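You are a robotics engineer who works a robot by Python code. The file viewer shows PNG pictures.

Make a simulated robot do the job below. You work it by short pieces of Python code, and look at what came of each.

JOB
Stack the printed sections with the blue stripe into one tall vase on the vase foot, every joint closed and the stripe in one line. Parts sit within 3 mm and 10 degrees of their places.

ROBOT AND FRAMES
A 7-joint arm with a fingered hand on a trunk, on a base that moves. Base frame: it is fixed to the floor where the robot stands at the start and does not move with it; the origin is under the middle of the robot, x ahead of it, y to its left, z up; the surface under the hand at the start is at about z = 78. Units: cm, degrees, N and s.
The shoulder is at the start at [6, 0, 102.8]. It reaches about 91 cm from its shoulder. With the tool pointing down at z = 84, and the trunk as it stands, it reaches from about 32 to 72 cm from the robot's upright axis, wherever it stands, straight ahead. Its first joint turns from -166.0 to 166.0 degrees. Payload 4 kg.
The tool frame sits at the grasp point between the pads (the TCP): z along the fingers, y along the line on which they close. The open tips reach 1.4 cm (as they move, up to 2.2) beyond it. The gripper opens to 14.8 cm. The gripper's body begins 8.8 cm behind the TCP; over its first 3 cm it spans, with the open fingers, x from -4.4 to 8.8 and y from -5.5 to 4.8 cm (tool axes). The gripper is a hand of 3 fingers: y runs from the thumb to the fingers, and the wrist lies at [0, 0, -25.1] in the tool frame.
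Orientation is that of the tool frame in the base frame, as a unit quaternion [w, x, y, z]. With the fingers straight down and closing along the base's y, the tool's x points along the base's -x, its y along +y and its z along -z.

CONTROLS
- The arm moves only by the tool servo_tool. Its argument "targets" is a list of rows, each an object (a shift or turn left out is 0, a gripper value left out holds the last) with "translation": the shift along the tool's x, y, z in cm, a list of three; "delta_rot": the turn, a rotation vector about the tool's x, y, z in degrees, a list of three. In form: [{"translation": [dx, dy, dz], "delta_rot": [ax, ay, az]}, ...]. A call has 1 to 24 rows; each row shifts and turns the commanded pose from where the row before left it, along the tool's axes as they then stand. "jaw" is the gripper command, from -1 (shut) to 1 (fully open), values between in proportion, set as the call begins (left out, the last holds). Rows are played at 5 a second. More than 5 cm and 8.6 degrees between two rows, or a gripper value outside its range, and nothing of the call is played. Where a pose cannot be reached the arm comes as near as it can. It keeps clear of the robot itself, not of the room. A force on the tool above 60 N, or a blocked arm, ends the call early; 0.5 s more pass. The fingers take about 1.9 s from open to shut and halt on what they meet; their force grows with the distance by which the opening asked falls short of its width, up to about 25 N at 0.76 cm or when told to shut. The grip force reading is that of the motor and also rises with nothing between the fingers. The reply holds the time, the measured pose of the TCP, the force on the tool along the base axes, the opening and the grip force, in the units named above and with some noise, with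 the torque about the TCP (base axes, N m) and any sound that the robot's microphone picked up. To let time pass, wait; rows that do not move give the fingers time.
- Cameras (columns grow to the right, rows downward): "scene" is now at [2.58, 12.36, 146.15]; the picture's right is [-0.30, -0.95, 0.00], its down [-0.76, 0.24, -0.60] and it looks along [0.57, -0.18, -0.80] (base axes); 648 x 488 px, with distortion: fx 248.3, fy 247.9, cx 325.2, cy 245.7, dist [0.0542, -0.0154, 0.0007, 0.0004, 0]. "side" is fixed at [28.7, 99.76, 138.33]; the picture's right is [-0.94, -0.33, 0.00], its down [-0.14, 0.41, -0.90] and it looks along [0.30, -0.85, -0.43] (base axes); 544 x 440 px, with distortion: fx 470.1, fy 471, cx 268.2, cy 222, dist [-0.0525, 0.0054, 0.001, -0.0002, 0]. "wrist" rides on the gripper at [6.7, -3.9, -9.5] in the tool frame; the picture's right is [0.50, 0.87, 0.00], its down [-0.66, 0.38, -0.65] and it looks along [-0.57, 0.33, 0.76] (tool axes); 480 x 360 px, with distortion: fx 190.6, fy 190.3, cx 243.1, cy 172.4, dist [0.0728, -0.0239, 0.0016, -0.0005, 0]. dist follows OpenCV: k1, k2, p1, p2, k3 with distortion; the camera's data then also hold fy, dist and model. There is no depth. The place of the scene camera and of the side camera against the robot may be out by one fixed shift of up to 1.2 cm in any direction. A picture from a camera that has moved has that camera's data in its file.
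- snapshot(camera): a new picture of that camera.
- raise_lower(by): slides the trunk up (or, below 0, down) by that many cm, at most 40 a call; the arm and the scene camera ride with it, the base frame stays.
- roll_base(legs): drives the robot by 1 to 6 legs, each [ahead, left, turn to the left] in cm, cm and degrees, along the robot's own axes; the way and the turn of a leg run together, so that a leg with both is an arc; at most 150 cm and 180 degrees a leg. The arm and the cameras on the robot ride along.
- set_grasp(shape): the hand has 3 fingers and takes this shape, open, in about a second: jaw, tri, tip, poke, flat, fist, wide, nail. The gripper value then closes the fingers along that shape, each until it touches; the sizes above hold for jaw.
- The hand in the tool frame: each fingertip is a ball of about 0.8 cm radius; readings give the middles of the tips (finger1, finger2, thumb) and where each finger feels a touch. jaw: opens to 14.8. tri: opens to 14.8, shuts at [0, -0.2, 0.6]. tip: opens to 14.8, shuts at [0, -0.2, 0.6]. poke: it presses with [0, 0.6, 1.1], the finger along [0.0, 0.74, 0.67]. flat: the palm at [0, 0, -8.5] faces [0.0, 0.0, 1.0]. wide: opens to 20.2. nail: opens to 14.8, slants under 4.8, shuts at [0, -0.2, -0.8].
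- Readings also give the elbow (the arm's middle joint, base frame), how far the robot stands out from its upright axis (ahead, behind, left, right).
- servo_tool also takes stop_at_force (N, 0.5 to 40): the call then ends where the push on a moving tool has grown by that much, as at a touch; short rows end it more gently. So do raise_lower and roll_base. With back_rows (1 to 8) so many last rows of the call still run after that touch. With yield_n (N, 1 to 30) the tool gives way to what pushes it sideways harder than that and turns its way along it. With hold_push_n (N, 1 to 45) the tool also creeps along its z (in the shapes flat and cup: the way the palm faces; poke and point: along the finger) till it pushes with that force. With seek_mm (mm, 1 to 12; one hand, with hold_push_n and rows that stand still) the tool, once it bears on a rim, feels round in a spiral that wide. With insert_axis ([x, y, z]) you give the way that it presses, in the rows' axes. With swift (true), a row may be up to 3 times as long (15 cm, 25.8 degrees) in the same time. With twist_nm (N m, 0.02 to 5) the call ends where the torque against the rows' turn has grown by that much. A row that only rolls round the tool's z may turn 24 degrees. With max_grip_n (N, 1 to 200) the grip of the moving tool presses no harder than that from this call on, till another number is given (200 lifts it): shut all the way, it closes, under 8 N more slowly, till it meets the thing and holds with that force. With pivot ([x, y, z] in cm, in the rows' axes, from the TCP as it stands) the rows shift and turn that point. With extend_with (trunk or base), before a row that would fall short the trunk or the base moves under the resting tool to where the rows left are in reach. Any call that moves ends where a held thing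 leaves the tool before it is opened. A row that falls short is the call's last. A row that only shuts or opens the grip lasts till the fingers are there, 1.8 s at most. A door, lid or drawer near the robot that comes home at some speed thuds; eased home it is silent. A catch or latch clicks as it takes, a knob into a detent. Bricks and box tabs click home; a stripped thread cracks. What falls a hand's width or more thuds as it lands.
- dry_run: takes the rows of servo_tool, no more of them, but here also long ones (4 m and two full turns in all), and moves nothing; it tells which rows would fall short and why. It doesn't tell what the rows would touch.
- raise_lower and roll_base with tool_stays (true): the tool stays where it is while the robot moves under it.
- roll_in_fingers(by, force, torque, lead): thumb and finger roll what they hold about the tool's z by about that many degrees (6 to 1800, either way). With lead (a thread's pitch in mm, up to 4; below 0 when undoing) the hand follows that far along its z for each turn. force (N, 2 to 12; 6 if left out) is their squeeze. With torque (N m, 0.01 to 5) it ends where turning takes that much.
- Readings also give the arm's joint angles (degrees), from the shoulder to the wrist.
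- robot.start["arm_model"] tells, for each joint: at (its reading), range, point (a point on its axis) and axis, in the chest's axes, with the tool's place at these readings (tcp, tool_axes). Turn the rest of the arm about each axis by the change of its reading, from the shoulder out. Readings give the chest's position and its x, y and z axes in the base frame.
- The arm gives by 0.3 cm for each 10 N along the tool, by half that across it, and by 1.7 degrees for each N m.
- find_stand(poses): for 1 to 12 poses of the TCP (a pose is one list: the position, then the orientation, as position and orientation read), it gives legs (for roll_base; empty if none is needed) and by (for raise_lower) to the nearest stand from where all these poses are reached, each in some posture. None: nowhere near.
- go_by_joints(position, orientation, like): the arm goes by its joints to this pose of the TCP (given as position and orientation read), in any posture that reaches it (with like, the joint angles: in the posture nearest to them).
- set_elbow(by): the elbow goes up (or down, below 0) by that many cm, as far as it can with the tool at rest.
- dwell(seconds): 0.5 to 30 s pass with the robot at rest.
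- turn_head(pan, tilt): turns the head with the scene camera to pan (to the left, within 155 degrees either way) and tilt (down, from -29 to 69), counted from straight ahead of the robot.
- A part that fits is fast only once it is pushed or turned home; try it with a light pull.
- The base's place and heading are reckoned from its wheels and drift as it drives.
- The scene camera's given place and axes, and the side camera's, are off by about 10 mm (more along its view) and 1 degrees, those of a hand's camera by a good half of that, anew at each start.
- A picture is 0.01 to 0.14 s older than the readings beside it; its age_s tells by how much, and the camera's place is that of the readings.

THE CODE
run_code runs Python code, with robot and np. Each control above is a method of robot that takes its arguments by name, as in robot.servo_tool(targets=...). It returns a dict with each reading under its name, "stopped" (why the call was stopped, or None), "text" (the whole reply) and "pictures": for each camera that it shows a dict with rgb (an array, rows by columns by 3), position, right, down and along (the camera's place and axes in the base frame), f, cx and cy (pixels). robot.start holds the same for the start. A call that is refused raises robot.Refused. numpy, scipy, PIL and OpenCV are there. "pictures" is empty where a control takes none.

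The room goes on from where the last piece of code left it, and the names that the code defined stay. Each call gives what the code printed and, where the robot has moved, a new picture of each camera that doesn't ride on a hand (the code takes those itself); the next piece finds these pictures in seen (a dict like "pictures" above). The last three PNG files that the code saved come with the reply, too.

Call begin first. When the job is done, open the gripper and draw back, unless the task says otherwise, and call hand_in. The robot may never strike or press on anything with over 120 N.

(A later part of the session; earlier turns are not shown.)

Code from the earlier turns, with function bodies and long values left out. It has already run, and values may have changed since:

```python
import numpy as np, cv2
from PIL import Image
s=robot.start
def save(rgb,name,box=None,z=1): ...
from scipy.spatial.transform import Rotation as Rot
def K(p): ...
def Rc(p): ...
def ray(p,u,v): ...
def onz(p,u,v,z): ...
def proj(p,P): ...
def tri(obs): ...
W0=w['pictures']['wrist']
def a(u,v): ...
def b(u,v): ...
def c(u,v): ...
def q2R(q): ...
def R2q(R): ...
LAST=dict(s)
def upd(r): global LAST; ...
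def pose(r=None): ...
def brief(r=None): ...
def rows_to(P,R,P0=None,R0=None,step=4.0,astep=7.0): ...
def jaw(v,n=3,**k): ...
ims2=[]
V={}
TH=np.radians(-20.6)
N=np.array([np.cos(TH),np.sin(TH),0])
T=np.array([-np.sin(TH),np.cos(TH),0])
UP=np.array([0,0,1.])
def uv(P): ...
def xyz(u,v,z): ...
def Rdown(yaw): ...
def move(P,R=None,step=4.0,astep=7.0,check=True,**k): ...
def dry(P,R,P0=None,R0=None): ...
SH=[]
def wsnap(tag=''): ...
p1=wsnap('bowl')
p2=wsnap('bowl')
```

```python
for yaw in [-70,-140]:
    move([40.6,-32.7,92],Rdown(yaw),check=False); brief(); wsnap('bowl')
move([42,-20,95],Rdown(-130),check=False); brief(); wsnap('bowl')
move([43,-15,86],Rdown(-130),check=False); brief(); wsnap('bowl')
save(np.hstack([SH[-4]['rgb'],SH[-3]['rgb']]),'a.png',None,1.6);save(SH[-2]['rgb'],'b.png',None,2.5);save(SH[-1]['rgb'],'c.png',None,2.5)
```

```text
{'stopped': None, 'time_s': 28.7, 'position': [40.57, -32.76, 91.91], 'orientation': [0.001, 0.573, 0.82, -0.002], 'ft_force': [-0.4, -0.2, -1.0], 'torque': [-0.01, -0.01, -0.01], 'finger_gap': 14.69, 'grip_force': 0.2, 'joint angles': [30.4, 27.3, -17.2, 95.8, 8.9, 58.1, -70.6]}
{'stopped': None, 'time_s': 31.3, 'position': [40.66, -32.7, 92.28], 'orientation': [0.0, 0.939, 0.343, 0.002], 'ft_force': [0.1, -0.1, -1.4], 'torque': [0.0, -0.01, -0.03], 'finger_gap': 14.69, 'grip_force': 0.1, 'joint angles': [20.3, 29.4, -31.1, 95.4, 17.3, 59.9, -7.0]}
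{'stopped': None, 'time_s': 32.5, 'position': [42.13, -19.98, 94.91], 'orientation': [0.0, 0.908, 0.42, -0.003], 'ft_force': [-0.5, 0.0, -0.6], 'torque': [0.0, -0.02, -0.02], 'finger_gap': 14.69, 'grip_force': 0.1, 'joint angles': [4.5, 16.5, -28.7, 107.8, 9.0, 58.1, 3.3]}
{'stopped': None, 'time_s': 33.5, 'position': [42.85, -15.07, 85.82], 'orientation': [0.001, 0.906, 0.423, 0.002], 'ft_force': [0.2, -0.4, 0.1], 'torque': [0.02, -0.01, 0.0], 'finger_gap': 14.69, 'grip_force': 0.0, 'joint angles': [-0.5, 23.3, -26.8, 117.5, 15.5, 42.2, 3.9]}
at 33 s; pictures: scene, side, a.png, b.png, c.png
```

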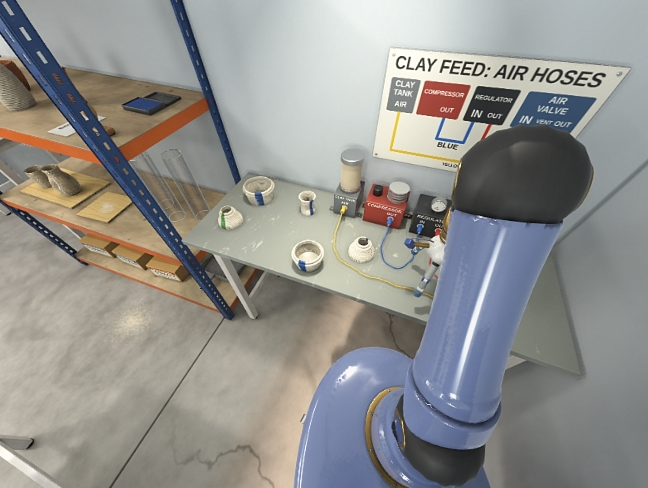

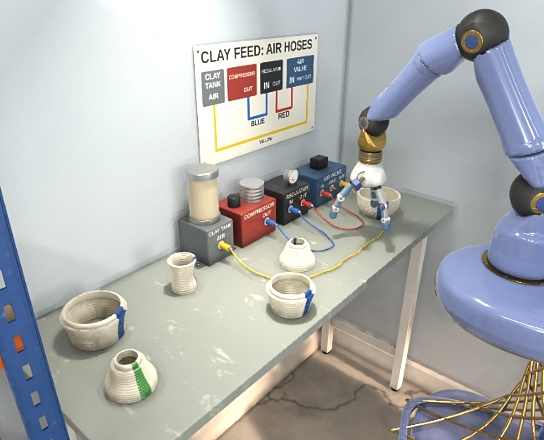

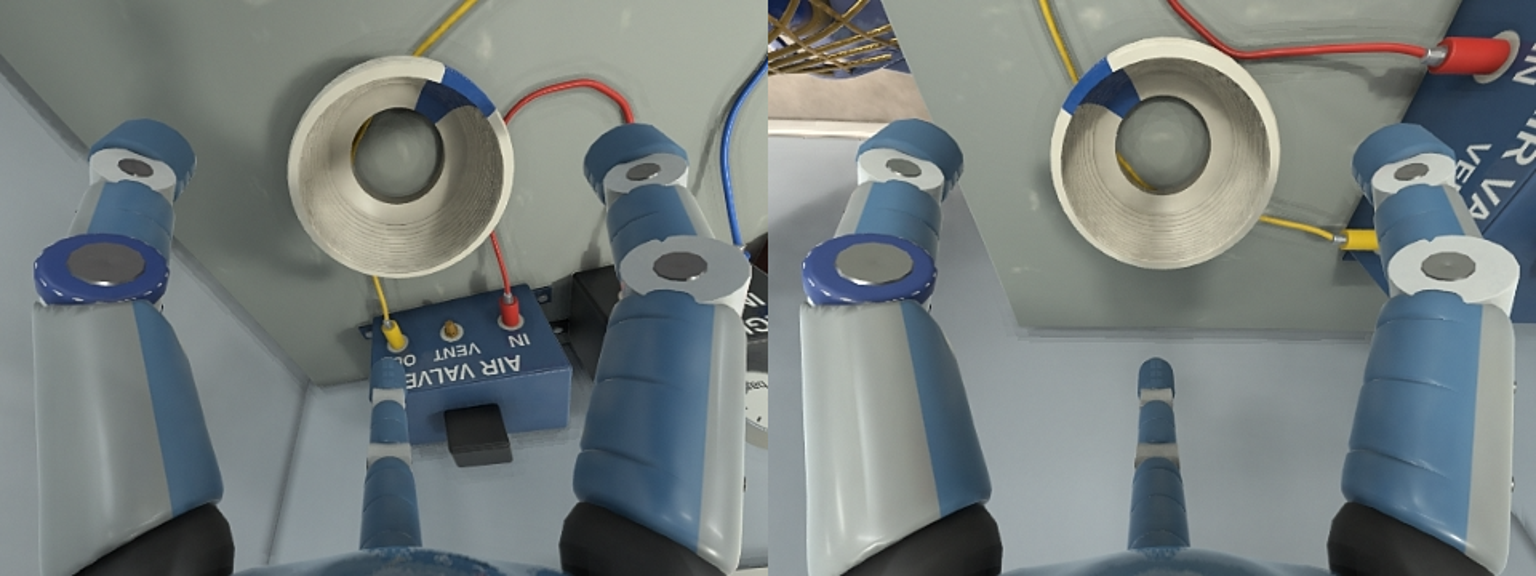

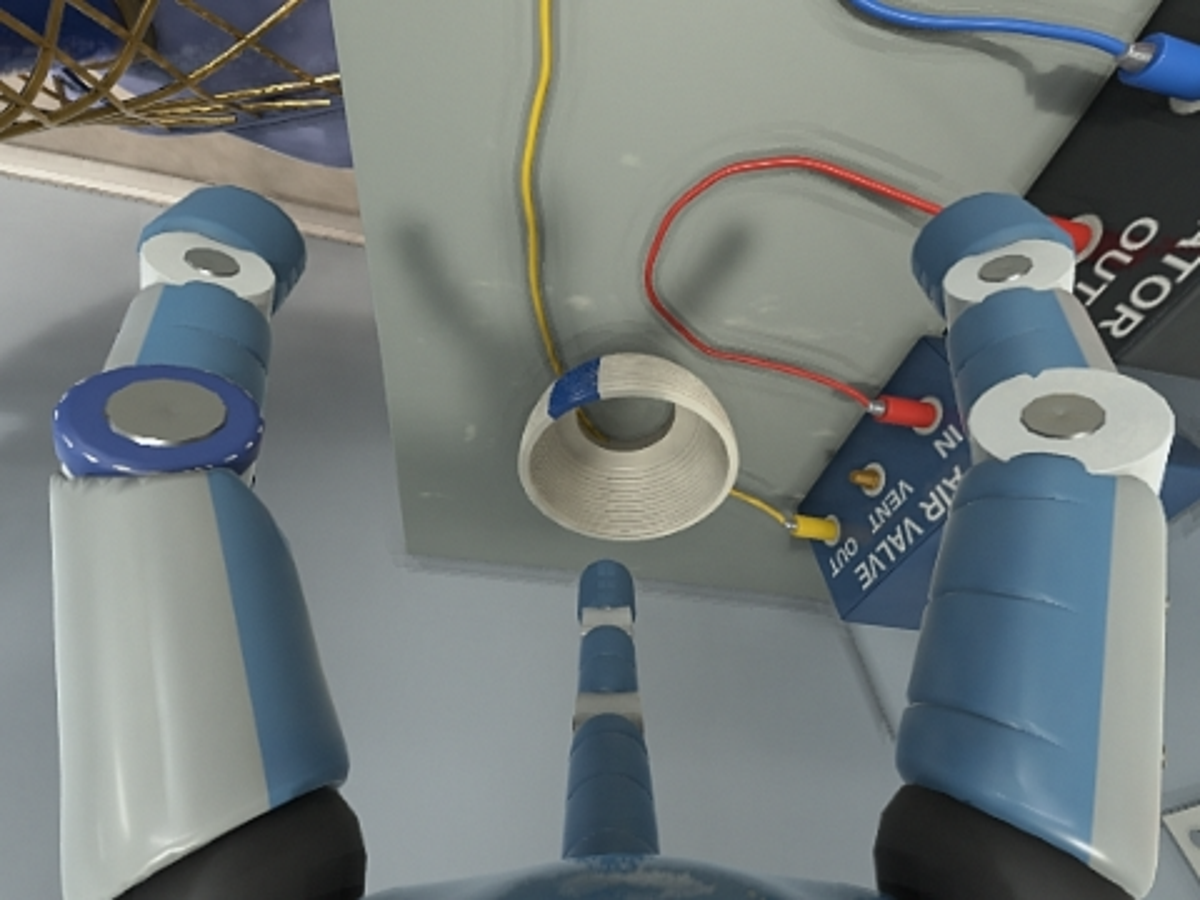

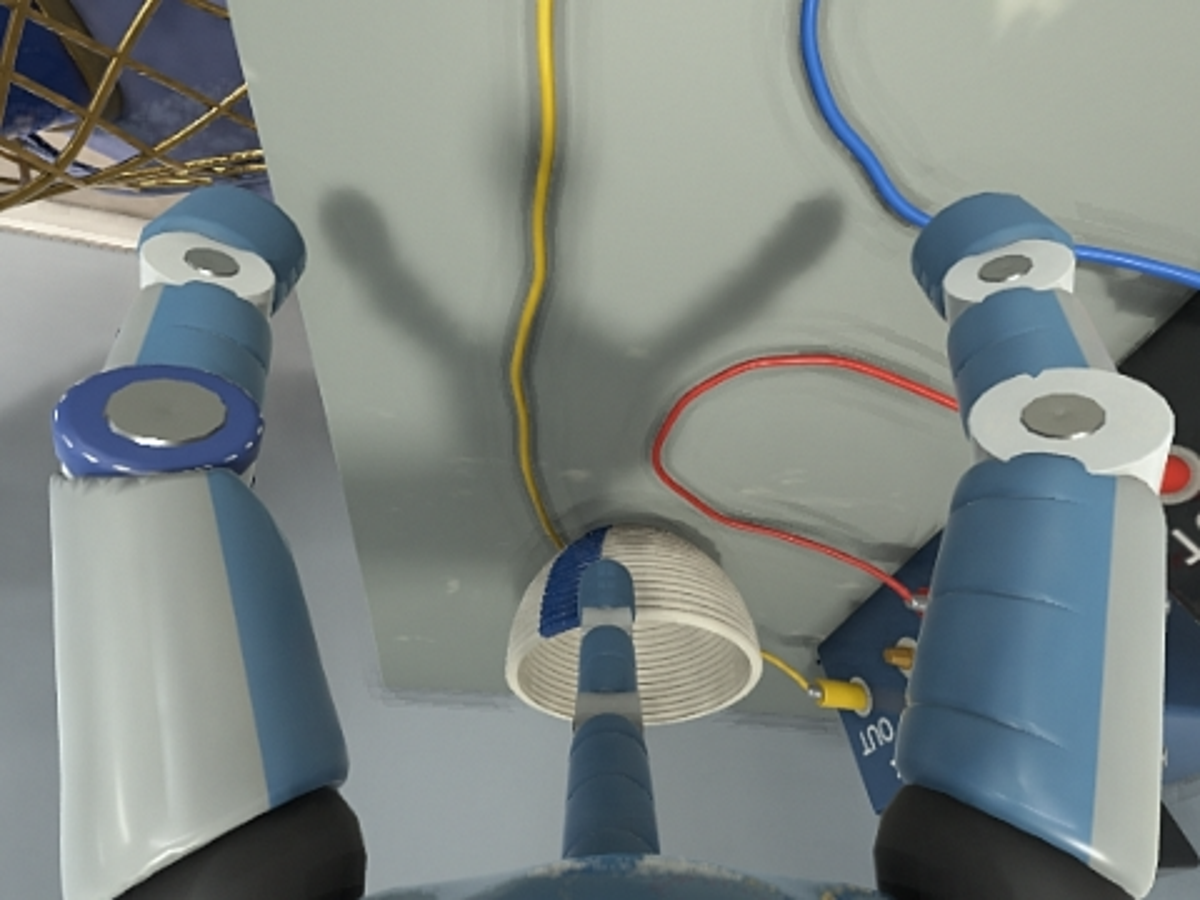

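```python
move([43,-15,96],Rdown(-130),check=False)
move([55.8,2.4,94],Rdown(-130),check=False); wsnap('sh')
move([55.8,2.4,92],Rdown(-50),check=False); wsnap('sh')
move([55.8,2.4,92],Rdown(40),check=False); wsnap('sh'); brief()
move([51.9,20,93],Rdown(40),check=False); wsnap('foot')
move([51.9,20,91],Rdown(-40),check=False); wsnap('foot')
move([51.9,20,91],Rdown(-120),check=False); wsnap('foot'); brief()
save(np.hstack([SH[-6]['rgb'],SH[-5]['rgb']]),'a.png',None,1.8);save(np.hstack([SH[-4]['rgb'],SH[-3]['rgb']]),'b.png',None,1.8);save(np.hstack([SH[-2]['rgb'],SH[-1]['rgb']]),'c.png',None,1.8)
```

```text
{'stopped': None, 'time_s': 42.0, 'position': [55.76, 2.48, 91.95], 'orientation': [0.0, -0.34, 0.94, 0.001], 'ft_force': [0.6, 0.7, -0.7], 'torque': [-0.01, 0.0, 0.03], 'finger_gap': 14.69, 'grip_force': 0.1, 'joint angles': [7.5, 30.6, 14.4, 89.9, -8.3, 60.6, -120.8]}
{'stopped': None, 'time_s': 48.9, 'position': [51.93, 19.99, 91.14], 'orientation': [-0.001, 0.866, 0.5, 0.003], 'ft_force': [0.4, 0.2, 0.2], 'torque': [0.03, 0.0, -0.01], 'finger_gap': 14.69, 'grip_force': 0.1, 'joint angles': [-35.6, 31.9, -17.1, 90.4, 10.6, 59.0, 45.4]}
at 49 s; pictures: scene, side, a.png, b.png, c.png
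```

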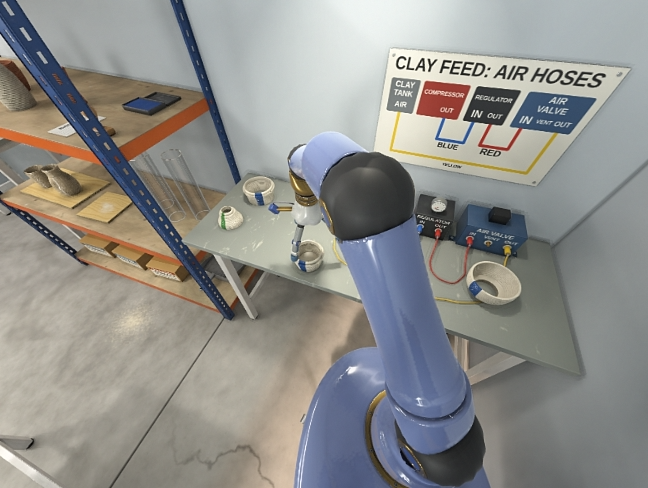

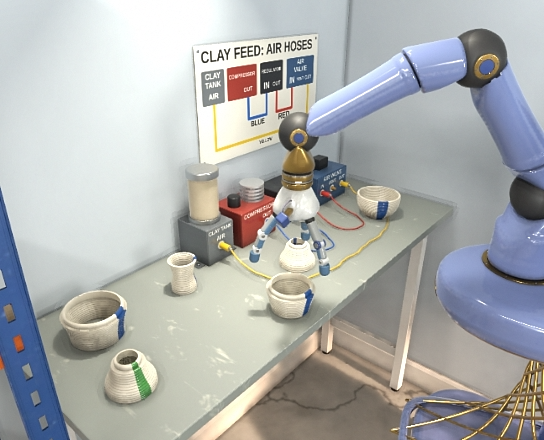

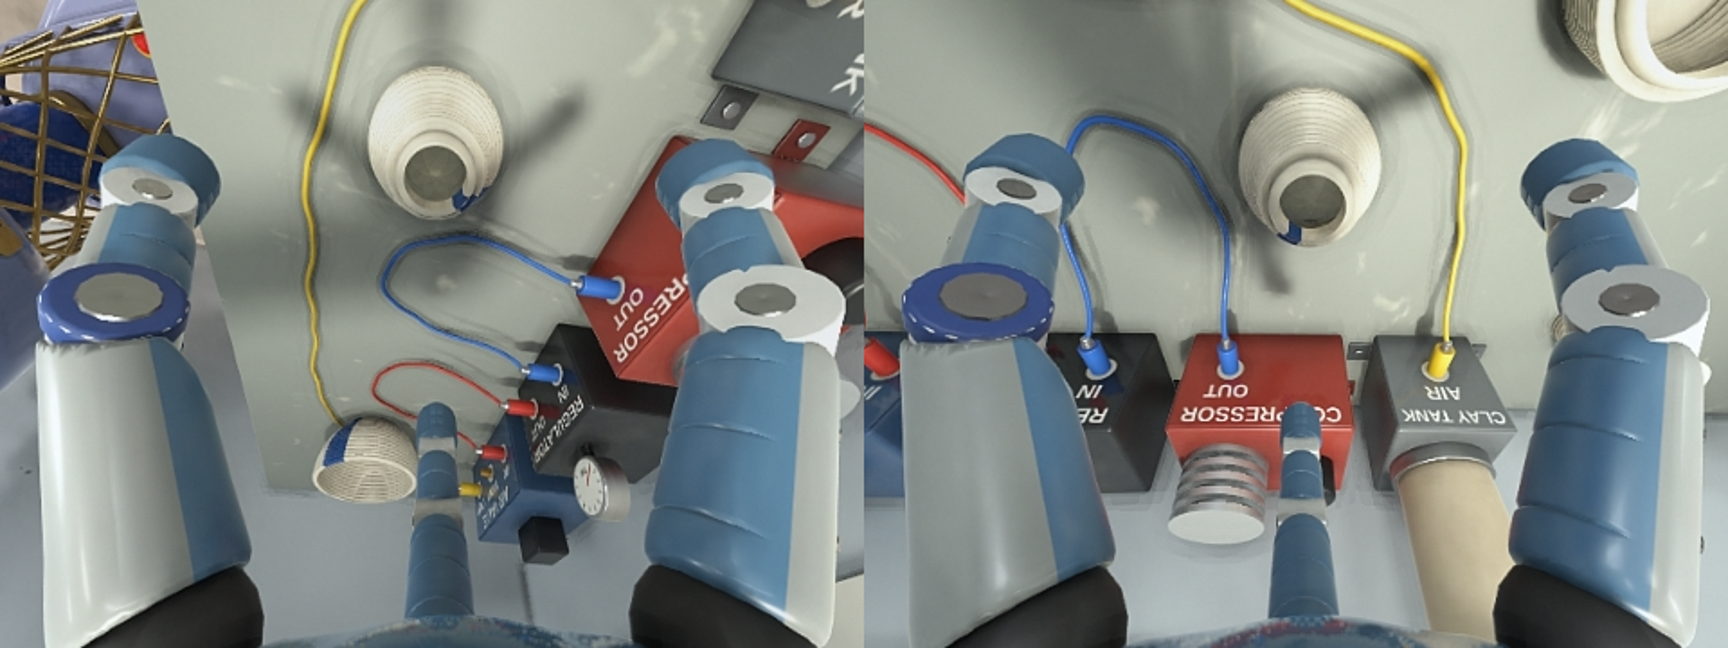

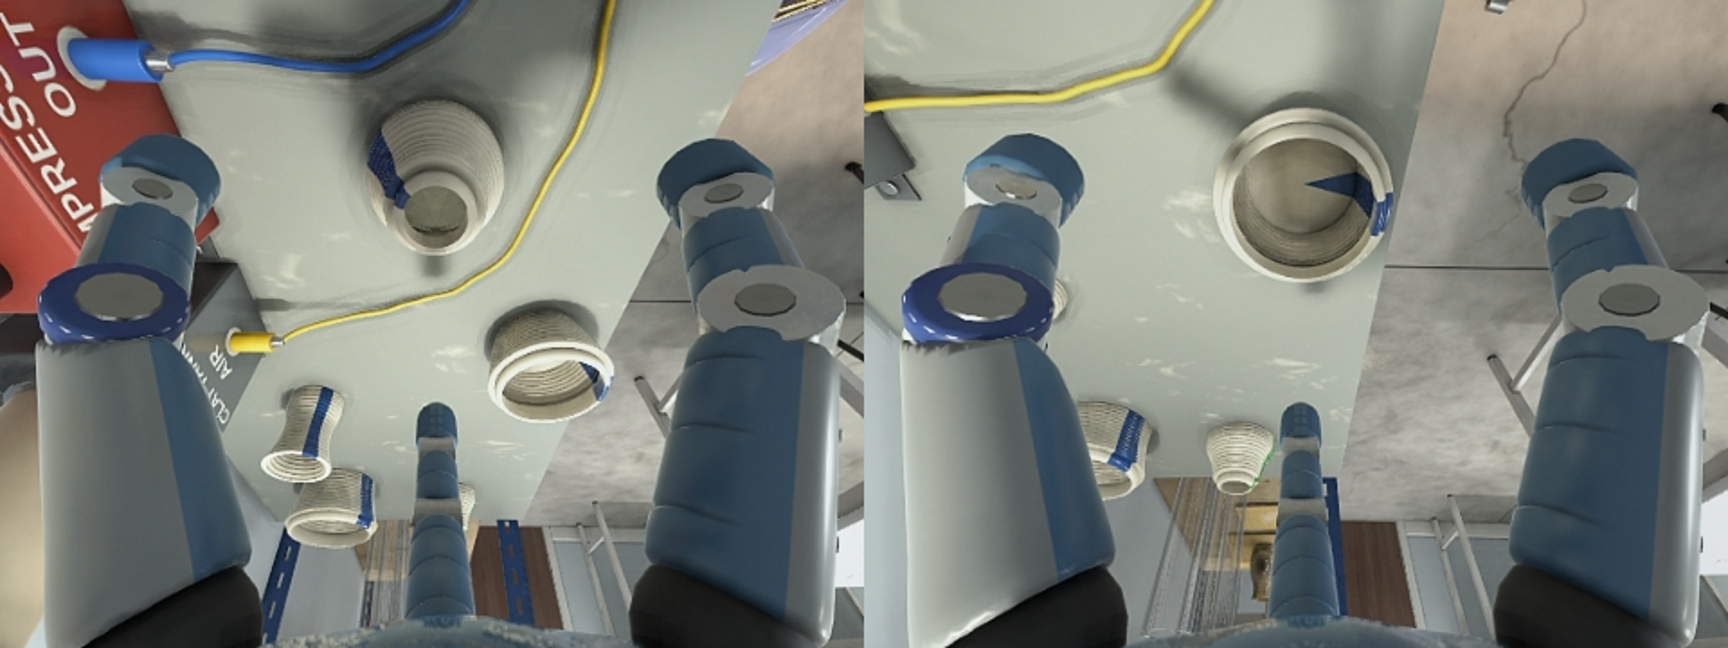

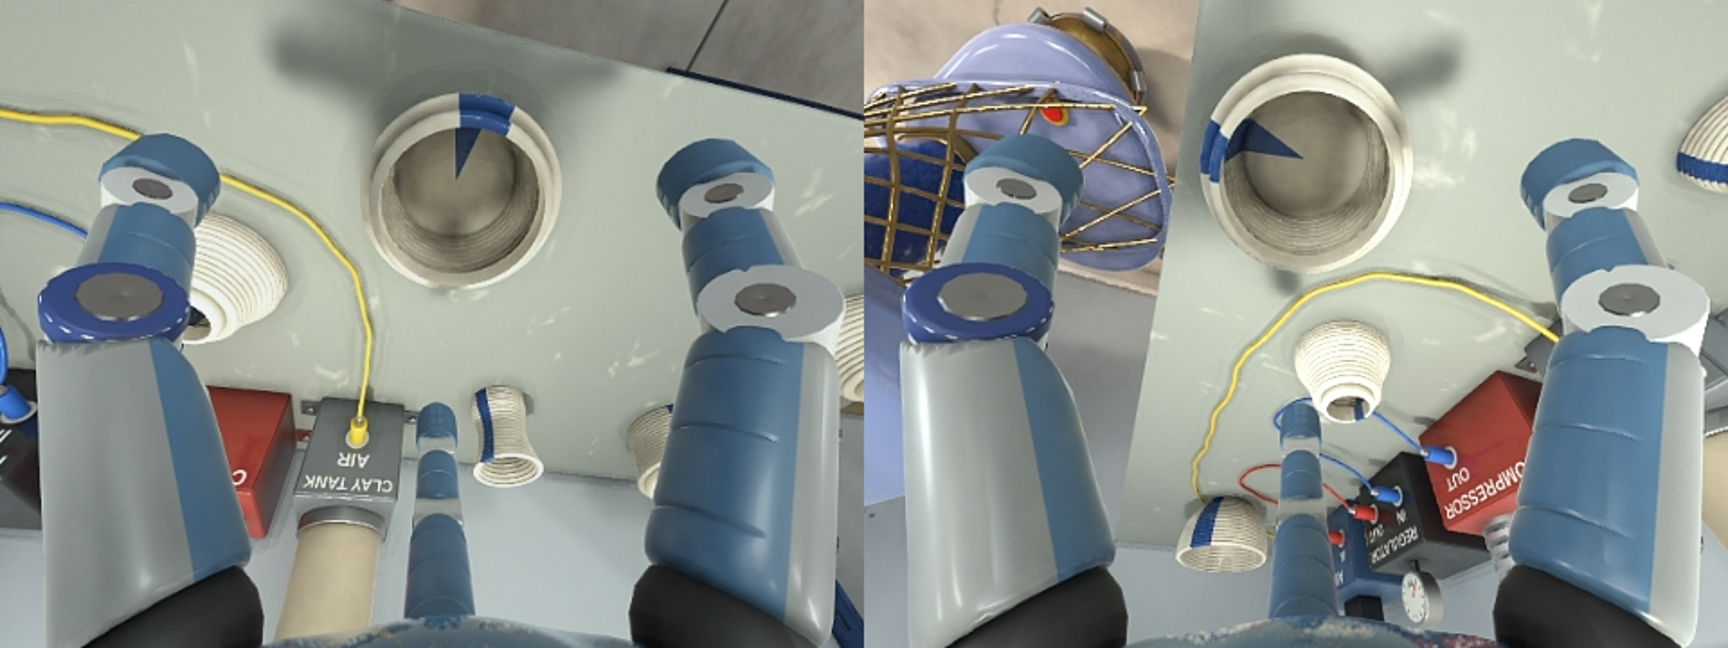

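```python
for p in SH:
    P,R=p['tool']; print((R.T@(p['position']-P)).round(2),(Rc(p)@R).round(3).ravel(),p['base'])
```

```text
[ 6.6  -3.78 -9.34] [ 0.5    0.866  0.    -0.656  0.379 -0.653 -0.566  0.326  0.757] [-0.27, 0.03, -0.2]
[ 6.69 -3.93 -9.37] [ 0.502  0.865 -0.001 -0.656  0.379 -0.653 -0.564  0.328  0.758] [-0.27, 0.03, -0.2]
[ 6.76 -3.87 -9.57] [ 0.499  0.866  0.    -0.656  0.378 -0.653 -0.566  0.326  0.757] [-0.27, 0.03, -0.2]
[ 6.69 -3.81 -9.37] [ 0.499  0.866  0.001 -0.656  0.379 -0.653 -0.566  0.325  0.757] [-0.27, 0.03, -0.2]
[ 6.74 -3.84 -9.48] [ 0.502  0.865 -0.001 -0.656  0.379 -0.653 -0.564  0.328  0.757] [-0.27, 0.03, -0.2]
[ 6.77 -4.06 -9.38] [ 0.501  0.866  0.002 -0.654  0.38  -0.654 -0.567  0.326  0.756] [-0.27, 0.03, -0.2]
[ 6.84 -3.94 -9.45] [ 0.499  0.867 -0.001 -0.654  0.376 -0.657 -0.569  0.329  0.754] [-0.27, 0.03, -0.2]
[ 6.81 -3.83 -9.47] [ 0.498  0.867  0.001 -0.655  0.378 -0.654 -0.568  0.325  0.756] [-0.27, 0.03, -0.2]
[ 6.67 -3.82 -9.47] [ 0.501  0.866  0.    -0.655  0.379 -0.653 -0.565  0.327  0.757] [-0.27, 0.03, -0.2]
[ 6.65 -3.93 -9.59] [ 0.498  0.867 -0.001 -0.657  0.377 -0.653 -0.566  0.326  0.757] [-0.27, 0.03, -0.2]
[ 6.74 -3.79 -9.33] [ 0.498  0.867 -0.001 -0.655  0.376 -0.655 -0.568  0.327  0.756] [-0.27, 0.03, -0.2]
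[ 6.76 -3.95 -9.36] [ 0.5    0.866  0.    -0.656  0.379 -0.652 -0.565  0.326  0.758] [-0.27, 0.03, -0.2]
at 49 s; pictures: none, as the robot has not moved
```

```python
from scipy.optimize import least_squares
import itertools
# static finger mask from image variance
st=np.stack([cv2.cvtColor(p['rgb'],cv2.COLOR_RGB2GRAY).astype(float) for p in SH])
FM=np.full((360,480),255,np.uint8)
for poly in [[(10,360),(10,140),(50,85),(75,68),(115,72),(130,100),(115,190),(155,330),(155,360)],[(345,360),(345,300),(375,180),(358,95),(380,70),(430,78),(475,150),(475,360)],[(220,360),(226,220),(260,220),(270,360)],[(140,360),(140,338),(360,338),(360,360)]]:
    cv2.fillPoly(FM,[np.array(poly,np.int32)],0)
sift=cv2.SIFT_create(contrastThreshold=0.01)
def feats(p):
    g=cv2.resize(cv2.cvtColor(p['rgb'],cv2.COLOR_RGB2GRAY),None,fx=2,fy=2,interpolation=cv2.INTER_CUBIC)
    k,d=sift.detectAndCompute(g,cv2.resize(FM,None,fx=2,fy=2,interpolation=cv2.INTER_NEAREST))
    d=np.sqrt(d/d.sum(1,keepdims=True))
    pts=(np.array([x.pt for x in k])-0.25-0.5)/2
    n=cv2.undistortPoints(pts[:,None],K(p),np.array(p['dist']))[:,0]
    n=np.c_[n,np.ones(len(n))]; return pts,n/np.linalg.norm(n,axis=1,keepdims=True),d
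W0=dict(W0);W0['tool']=pose(s)
IM=[W0]+SH[:]
F=[feats(p) for p in IM]
M=[]
for i,j in itertools.combinations(range(len(IM)),2):
    m=cv2.BFMatcher().knnMatch(F[i][2],F[j][2],k=2)
    for x,y in m:
        if x.distance<0.72*y.distance:
            d1=Rc(IM[i]).T@F[i][1][x.queryIdx]; d2=Rc(IM[j]).T@F[j][1][x.trainIdx]
            o1=IM[i]['position'];o2=IM[j]['position']
            t=np.linalg.lstsq(np.c_[d1,-d2],o2-o1,rcond=None)[0]
            X=(o1+t[0]*d1+o2+t[1]*d2)/2; e=np.linalg.norm(o1+t[0]*d1-o2-t[1]*d2)
            if t.min()>10 and e/t.mean()<0.04 and -8<X[2]<130: M.append((i,j,x.queryIdx,x.trainIdx))
print(len(M),np.bincount([m[0] for m in M]+[m[1] for m in M]))
M=np.array(M); n1=np.array([F[m[0]][1][m[2]] for m in M]); n2=np.array([F[m[1]][1][m[3]] for m in M])
CM=np.array([6.73,-3.885,-9.45]); RM=np.array([[0.5,0.866,0],[-0.6556,0.3785,-0.6534],[-0.5659,0.3267,0.757]]); U_,_,V_=np.linalg.svd(RM); RM=U_@V_
def toolavg(p,wc=0.5):
    P,R=p['tool']; R2=Rc(p).T@RM; U_,_,V_=np.linalg.svd((1-wc)*R+wc*R2); Rm=U_@V_
    return (1-wc)*P+wc*(p['position']-Rm@CM),Rm
def ba(wc,sp=0.07,sr=0.1):
    TP=[toolavg(p,wc) for p in IM]; nI=len(IM)
    def cams(x):
        Rm=RM.T@Rot.from_rotvec(np.radians(x[3:6])).as_matrix(); O=[];Rs=[]
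        for k,(P,R) in enumerate(TP):
            d=x[6+6*k:12+6*k]; R=Rot.from_rotvec(np.radians(d[3:])).as_matrix()@R
            O.append(P+d[:3]+R@(CM+x[:3])); Rs.append(R@Rm)
        return np.array(O),np.array(Rs)
    def res(x):
        O,Rs=cams(x); d1=np.einsum('nij,nj->ni',Rs[M[:,0]],n1); d2=np.einsum('nij,nj->ni',Rs[M[:,1]],n2)
        b=O[M[:,1]]-O[M[:,0]]; c1=np.cross(b,d1);c2=np.cross(b,d2)
        e=(c1*d2).sum(1)/np.sqrt((c1**2).sum(1)+(c2**2).sum(1))*190/0.4
        e=np.sign(e)*np.sqrt(2*np.log1p(e*e/2))
        return np.r_[e,x[:3]/0.6,x[3:6]/0.7,(x[6:].reshape(-1,6)/np.r_[[sp]*3,[sr]*3]).ravel()]
    o=least_squares(res,np.zeros(6+6*nI)); C=np.linalg.inv(o.jac.T@o.jac)
    print(wc,round(o.cost,1),o.x[:6].round(3),np.sqrt(np.diag(C))[:6].round(3),'pose dev',o.x[6:].reshape(-1,6).std(0).round(3),'med',np.median(abs(o.fun[:len(M)])))
    return o.x
for wc in [0,0.5,1]: X=ba(wc)
```

```text
843 [ 88 262 281 173  52  59  26 140 167 184 132  55  67]
0 542.0 [-0.04  -0.176 -0.008 -0.056  0.816 -0.23 ] [0.046 0.041 0.595 0.073 0.075 0.071] pose dev [0.039 0.03  0.042 0.041 0.072 0.032] med 0.37355677770867785
0.5 538.3 [-0.012 -0.164  0.021 -0.071  0.775 -0.245] [0.047 0.041 0.595 0.073 0.074 0.071] pose dev [0.036 0.028 0.033 0.032 0.075 0.035] med 0.3663724329254943
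1 542.1 [ 0.023 -0.153  0.056 -0.087  0.722 -0.251] [0.047 0.041 0.595 0.073 0.075 0.072] pose dev [0.046 0.031 0.039 0.035 0.083 0.049] med 0.37699062671032835
at 49 s; pictures: none, as the robot has not moved
```

```python
X=ba(0.5); DM=X[:6].copy()
def cor(p,d=None):
    P,R=toolavg(p)
    if d is not None: R=Rot.from_rotvec(np.radians(d[3:])).as_matrix()@R; P=P+d[:3]
    Rm=R@RM.T@Rot.from_rotvec(np.radians(DM[3:6])).as_matrix()
    q=dict(p); q['position']=P+R@(CM+DM[:3]); q['right'],q['down'],q['along']=Rm.T; return q
CI=[cor(p,X[6+6*k:12+6*k]) for k,p in enumerate(IM)]
from scipy.ndimage import map_coordinates, gaussian_filter
def circ(c,a=None):
    a=np.radians(np.arange(0,360,4)) if a is None else a
    return np.c_[c[0]+c[3]*np.cos(a),c[1]+c[3]*np.sin(a),np.full(len(a),c[2])]
def overlay(p,cs,z=4,half=None,pts=None,size=None):
    allp=np.vstack([proj(p,circ(c)) for c in cs]); m=(allp.max(0)+allp.min(0))/2; h=half or int((allp.max(0)-allp.min(0)).max()/2+12)
    x0,y0=int(m[0]-h),int(m[1]-h)
    if size: z=size/(2*h)
    im=np.array(Image.fromarray(p['rgb']).crop((x0,y0,x0+2*h,y0+2*h)).resize((int(round(2*h*z)),)*2,Image.BICUBIC))
    cols=[(255,0,0),(0,200,0),(255,0,255),(0,200,255),(255,128,0),(0,0,0)]
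    for k,c in enumerate(cs):
        for q in proj(p,circ(c,np.radians(np.arange(0,360,6)))): cv2.circle(im,(int((q[0]-x0+.5)*z),int((q[1]-y0+.5)*z)),1,cols[k%6],-1)
    if pts is not None:
        for q in proj(p,pts): cv2.circle(im,(int((q[0]-x0+.5)*z),int((q[1]-y0+.5)*z)),3,(255,255,0),-1)
    return im
def fitpts(obs,c0,fix={}):
    free=[i for i in range(4) if i not in fix]
    def full(x):
        c=np.array(c0,float); c[free]=x
        for k,v in fix.items(): c[k]=v
        return c
    rays=[ray(p,u,v) for p,u,v in obs]; O=np.array([r[0] for r in rays]);D=np.array([r[1] for r in rays])
    def res(x):
        c=full(x); Q=O+D*((c[2]-O[:,2])/D[:,2])[:,None]; return np.hypot(Q[:,0]-c[0],Q[:,1]-c[1])-c[3]
    o=least_squares(res,np.array(c0,float)[free],loss='soft_l1',f_scale=0.04); return full(o.x),np.median(abs(o.fun))
def edges(p,c,sign,w=3,thr=4,mask=None):
    g=gaussian_filter(p['rgb'].astype(float).mean(2),0.6); a=np.radians(np.arange(0,360,4))
    q=proj(p,circ(c,a)); q2=proj(p,circ([c[0],c[1],c[2],c[3]+.1],a)); n=q2-q; n/=np.linalg.norm(n,axis=1,keepdims=True)
    t=np.arange(-w,w+.01,.1); out=[]
    for qi,ni in zip(q,n):
        if not(3<qi[0]<g.shape[1]-4 and 3<qi[1]<g.shape[0]-4): continue
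        if mask is not None and not mask[int(qi[1]),int(qi[0])]: continue
        f=lambda tt: map_coordinates(g,[qi[1]+tt*ni[1],qi[0]+tt*ni[0]],order=1)
        d=f(t+.6)-f(t-.6); d=abs(d) if sign==0 else d*sign; k=d.argmax()
        if d[k]>thr and 0<k<len(t)-1: out.append((p,*(qi+t[k]*ni)))
    return out
def fitc(ps,c,sign,ws=(4,2.5,1.5),fix={},mask=FM):
    for w_ in ws:
        obs=sum([edges(p,c,sign,w_,mask=mask) for p in ps],[]); c,e=fitpts(obs,c,fix)
    print(c.round(2),round(e,3),len(obs)); return c
p1,p2=CI[1],CI[2]
ob=[(p1,u/2.5,v/2.5) for u,v in [(472,205),(600,348),(730,215),(600,78)]]+[(p2,u/2.5,v/2.5) for u,v in [(415,270),(600,453),(783,270),(600,110)]]+[(CI[5],u/2.5,v/2.5) for u,v in [(518,462),(738,462),(628,541)]]
c,e=fitpts(ob,[40.6,-32.7,85,6.5]);print(c,e)
bo=fitc(CI[1:6],c,-1)
ob=[(p1,u/2.5,v/2.5) for u,v in [(545,200),(600,262),(659,200),(600,138)]]+[(p2,u/2.5,v/2.5) for u,v in [(524,255),(600,333),(677,255),(600,178)]]+[(CI[5],u/2.5,v/2.5) for u,v in [(578,415),(675,410),(628,450)]]
c,e=fitpts(ob,[40.6,-32.7,79,3.5]);print(c,e)
bh=fitc(CI[1:6],c,1)
bi=fitc(CI[1:5],[*bo[:3],bo[3]-.6],1,ws=(2,1.5))
save(np.vstack([np.hstack([overlay(CI[k],[bo,bh,bi],size=500) for k in (1,2,3)]),np.hstack([overlay(CI[k],[bo,bh,bi],size=500) for k in (4,5,6)])]),'a.png')
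```

```text
0.5 538.3 [-0.012 -0.164  0.021 -0.071  0.775 -0.245] [0.047 0.041 0.595 0.073 0.074 0.071] pose dev [0.036 0.028 0.033 0.032 0.075 0.035] med 0.3663724329254943
[ 41.17542228 -32.54484799  84.90497516   6.29998933] 0.042814820211412474
[ 41.24 -32.53  84.73   6.38] 0.04 380
[ 41.23878789 -32.46935135  79.21148474   3.37678491] 0.019958443620383015
[ 41.23 -32.55  79.2    3.38] 0.025 419
[ 41.22 -32.53  84.84   5.81] 0.034 316
at 49 s; pictures: a.png
```

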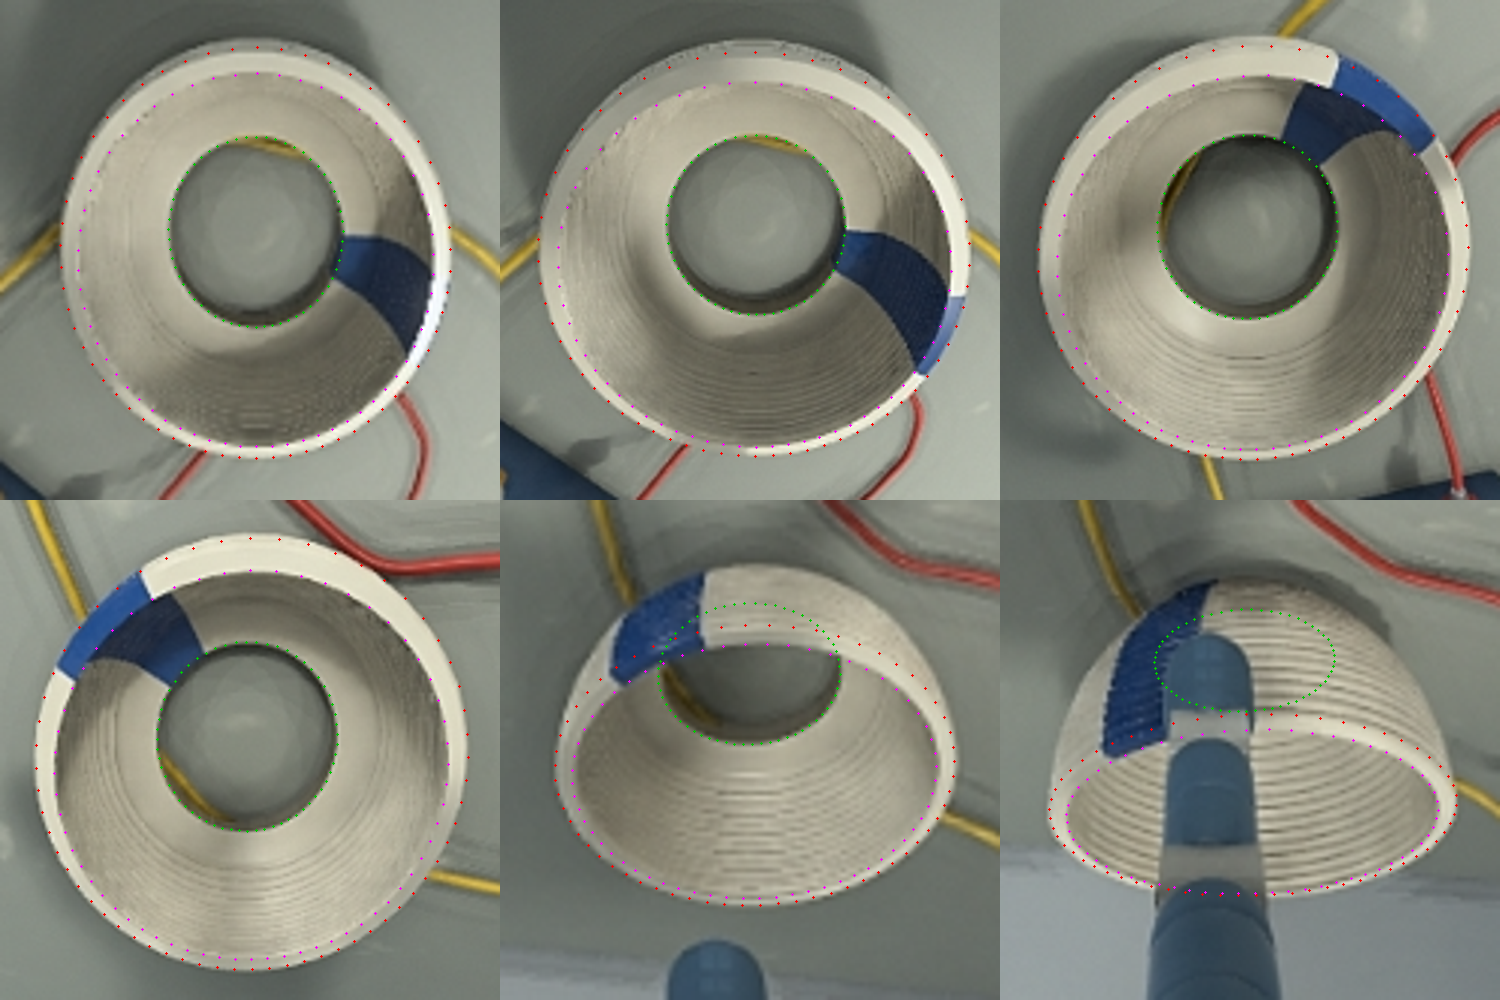

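```python
def o18(k,half,u,v): return (CI[k],(u-864*half)/1.8,v/1.8)
print('foot floor centre',tri([o18(10,1,1307,184),o18(11,0,456,181),o18(12,1,1303,157)]))
ob=[o18(10,1,u,v) for u,v in [(1232,205),(1305,138),(1305,268),(1378,205)]]+[o18(11,0,u,v) for u,v in [(382,205),(462,127),(462,275),(545,205)]]+[o18(12,1,u,v) for u,v in [(1226,175),(1308,90),(1308,258),(1388,175)]]+[o18(9,0,u,v) for u,v in [(503,385),(604,385),(552,362),(552,410)]]
c,e=fitpts(ob,[51.9,20,84.5,4]);print(c,e)
fi=fitc(CI[10:13],c,1)
fo=fitc(CI[10:13],[fi[0],fi[1],fi[2]-1.1,fi[3]+1.2],-1)
ob=[o18(7,0,u,v) for u,v in [(405,175),(467,175),(436,146),(436,204)]]+[o18(8,1,u,v) for u,v in [(1279,201),(1344,201),(1311,174),(1311,229)]]+[o18(9,0,u,v) for u,v in [(404,213),(467,213),(436,186),(436,239)]]
c,e=fitpts(ob,[55.8,2.4,85,1.6]);print(c,e)
si=fitc(CI[7:10],c,1,ws=(2,1.5))
so=fitc(CI[7:10],[si[0],si[1],78.3,4.5],-1)
save(np.vstack([np.hstack([overlay(CI[k],[fi,fo],size=400) for k in (9,10,11,12)]),np.hstack([overlay(CI[k],[si,so],size=400) for k in (7,8,9,12)])]),'a.png')
# table plane from matches
Xs=[]
for m in M:
    Xp,e=tri([(CI[m[0]],*F[m[0]][0][m[2]]),(CI[m[1]],*F[m[1]][0][m[3]])])
    d1=Xp-CI[m[0]]['position'];d2=Xp-CI[m[1]]['position'];ang=np.degrees(np.arccos(d1@d2/np.linalg.norm(d1)/np.linalg.norm(d2)))
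    if max(e)<0.06 and ang>12 and 76.5<Xp[2]<79.5: Xs.append(Xp)
Xs=np.array(Xs);print(len(Xs),np.percentile(Xs[:,2],[10,25,50,75,90]))
for k,u,v in [(5,335/2.5,20/2.5),(5,400/2.5,530/2.5),(6,232/2.5,10/2.5),(6,380/2.5,670/2.5),(10,(1442-864)/1.8,10/1.8),(10,(1348-864)/1.8,440/1.8),(12,(1202-864)/1.8,10/1.8),(11,400/1.8,3/1.8),(11,660/1.8,72/1.8)]:
    print(uv(onz(CI[k],u,v,78)))
```

```text
foot floor centre (array([52.04, 21.28, 78.89]), [0.22, 0.12, 0.12])
[52.12215099 21.23493132 83.43628033  4.04135556] 0.0992373696468487
[52.2  21.18 82.87  4.11] 0.037 238
[52.2  21.17 82.97  5.27] 0.023 216
[55.96382649  3.02725433 83.65362545  1.64784424] 0.0768102418613944
[56.    3.06 83.49  1.62] 0.053 189
[55.98  3.03 79.29  4.45] 0.045 203
108 [77.73  77.88  77.98  78.15  78.539]
[34.41  1.09 78.  ]
[ 33.86 -33.29  78.  ]
[34.3   6.61 78.  ]
[ 34.04 -33.72  78.  ]
[34.22 29.35 78.  ]
[34.19 73.55 78.  ]
[34.48 42.45 78.  ]
[34.07 33.82 78.  ]
[34.22 47.65 78.  ]
at 49 s; pictures: a.png
```

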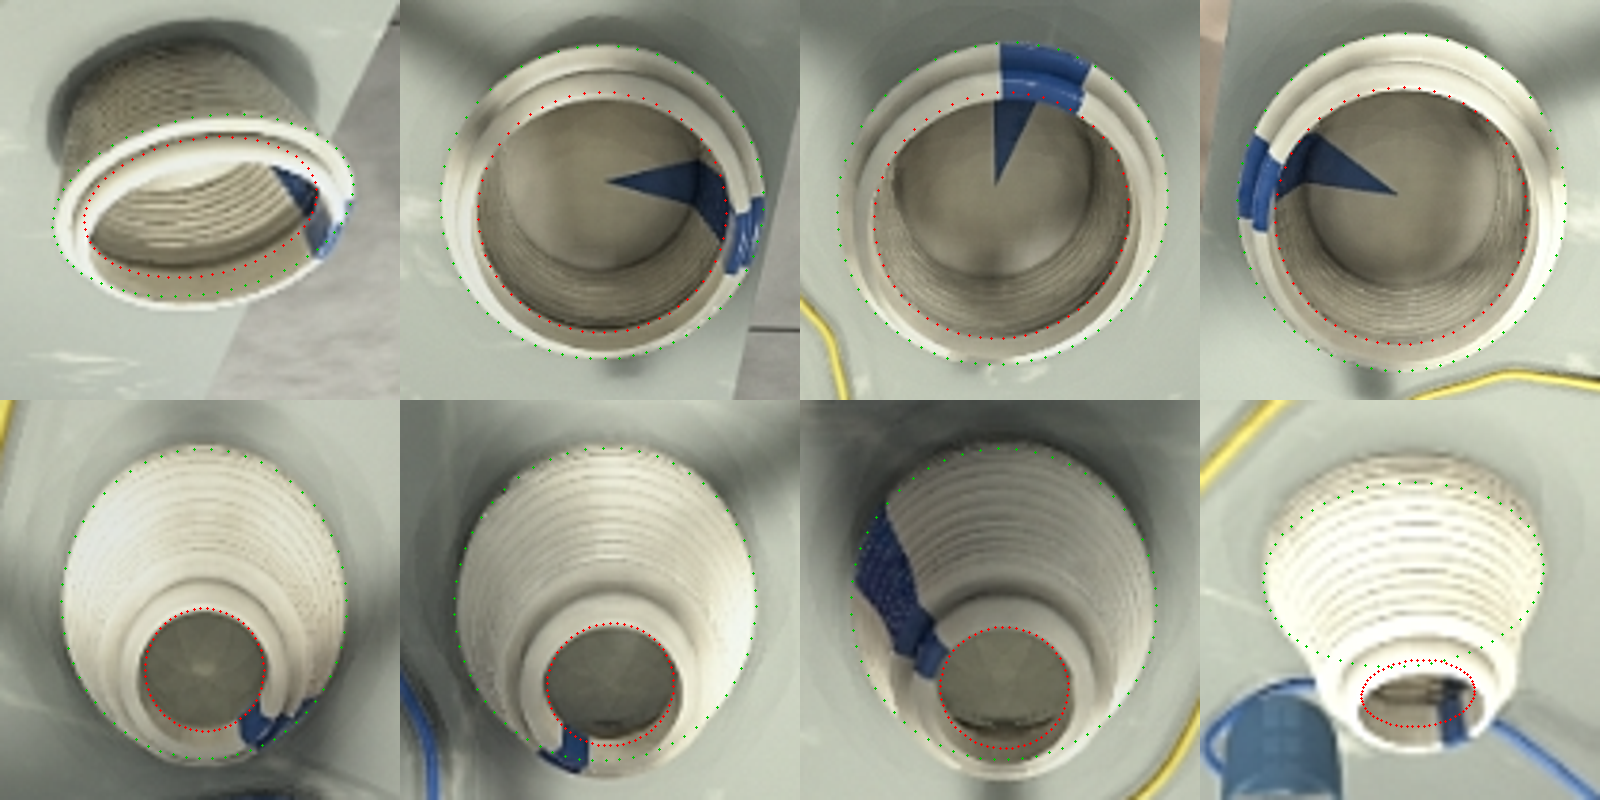

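```python
Rm=RM.T@Rot.from_rotvec(np.radians(DM[3:6])).as_matrix()
TC=dict(W0);TC['position']=CM+DM[:3];TC['right'],TC['down'],TC['along']=Rm.T
def hub(u,v,x=0.9):
    o,d=ray(TC,u,v); return (o+d*(x-o[0])/d[0])[1:].round(2)
for name,h1,h2 in [(1,(66,164),(85,104)),(0,(65,163),(164,132)),(-.6,(119,166),(197,151)),(-1,(167,180),(222,161))]:
    a1,a2=hub(*h1),hub(*h2,.8);print(name,a1,a2,np.linalg.norm(a1-a2))
# overlay tip balls
ims=[]
for im,tips in zip(ims2,[[[7.06,4.11,.6],[-7.12,4.14,.57],[0,-8.24,.54]],[[3.85,2.18,.58],[-3.88,2.25,.57],[0,-4.41,.57]],[[1.91,1.05,.64],[-1.85,1.11,.64],[0,-2.3,.6]]]):
    im=cv2.resize(im,None,fx=2.5,fy=2.5,interpolation=cv2.INTER_CUBIC)
    for t in tips:
        t=np.array(t);d=t-TC['position'];d/=np.linalg.norm(d);e1=np.cross(d,[0,0,1]);e1/=np.linalg.norm(e1);e2=np.cross(d,e1)
        a_=np.radians(np.arange(0,360,15))
        for q in proj(TC,t+.8*(np.outer(np.cos(a_),e1)+np.outer(np.sin(a_),e2))): cv2.circle(im,(int((q[0]+.5)*2.5),int((q[1]+.5)*2.5)),1,(255,0,0),-1)
    ims.append(im[150:650])
save(np.vstack(ims),'a.png')
def ortho(p,u0,u1,v0,v1,z=78,res=10):
    uu,vv=np.meshgrid(np.arange(u1,u0,-1/res),np.arange(v1,v0,-1/res),indexing='ij')
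    P=uu.ravel()[:,None]*N+vv.ravel()[:,None]*T+z*UP; q=proj(p,P).astype(np.float32)
    return cv2.remap(p['rgb'],q[:,0].reshape(uu.shape),q[:,1].reshape(uu.shape),cv2.INTER_CUBIC)
for k,u,v in [(5,545/2.5,10/2.5),(5,528/2.5,200/2.5),(5,552/2.5,360/2.5),(6,546/2.5,10/2.5),(6,540/2.5,250/2.5),(7,330/1.8,100/1.8),(7,307/1.8,190/1.8)]: print(uv(onz(CI[k],u,v,78.2)))
print(uv([*bo[:3]]),uv(fo[:3]),uv(so[:3]))
save(ortho(cor(SH[4]),30,66,-36,15,res=15),'b.png')
```

```text
1 [-6.66 -4.76] [-7.87 -1.52] 3.4585690682708647
0 [-6.7  -4.74] [-4.92 -1.03] 4.114911906711978
-0.6 [-5.53 -4.15] [-3.18 -1.36] 3.647821267551359
-1 [-3.94 -4.01] [-1.78 -1.27] 3.489011321277132
[42.72  3.11 78.2 ]
[42.57 -4.01 78.2 ]
[ 44.8  -13.19  78.2 ]
[42.31  8.33 78.2 ]
[42.76  2.16 78.2 ]
[44.35 23.83 78.2 ]
[42.61 17.67 78.2 ]
[ 50.05 -15.94  84.73] [41.42 38.19 82.97] [51.33 22.53 79.29]
at 49 s; pictures: a.png, b.png
```

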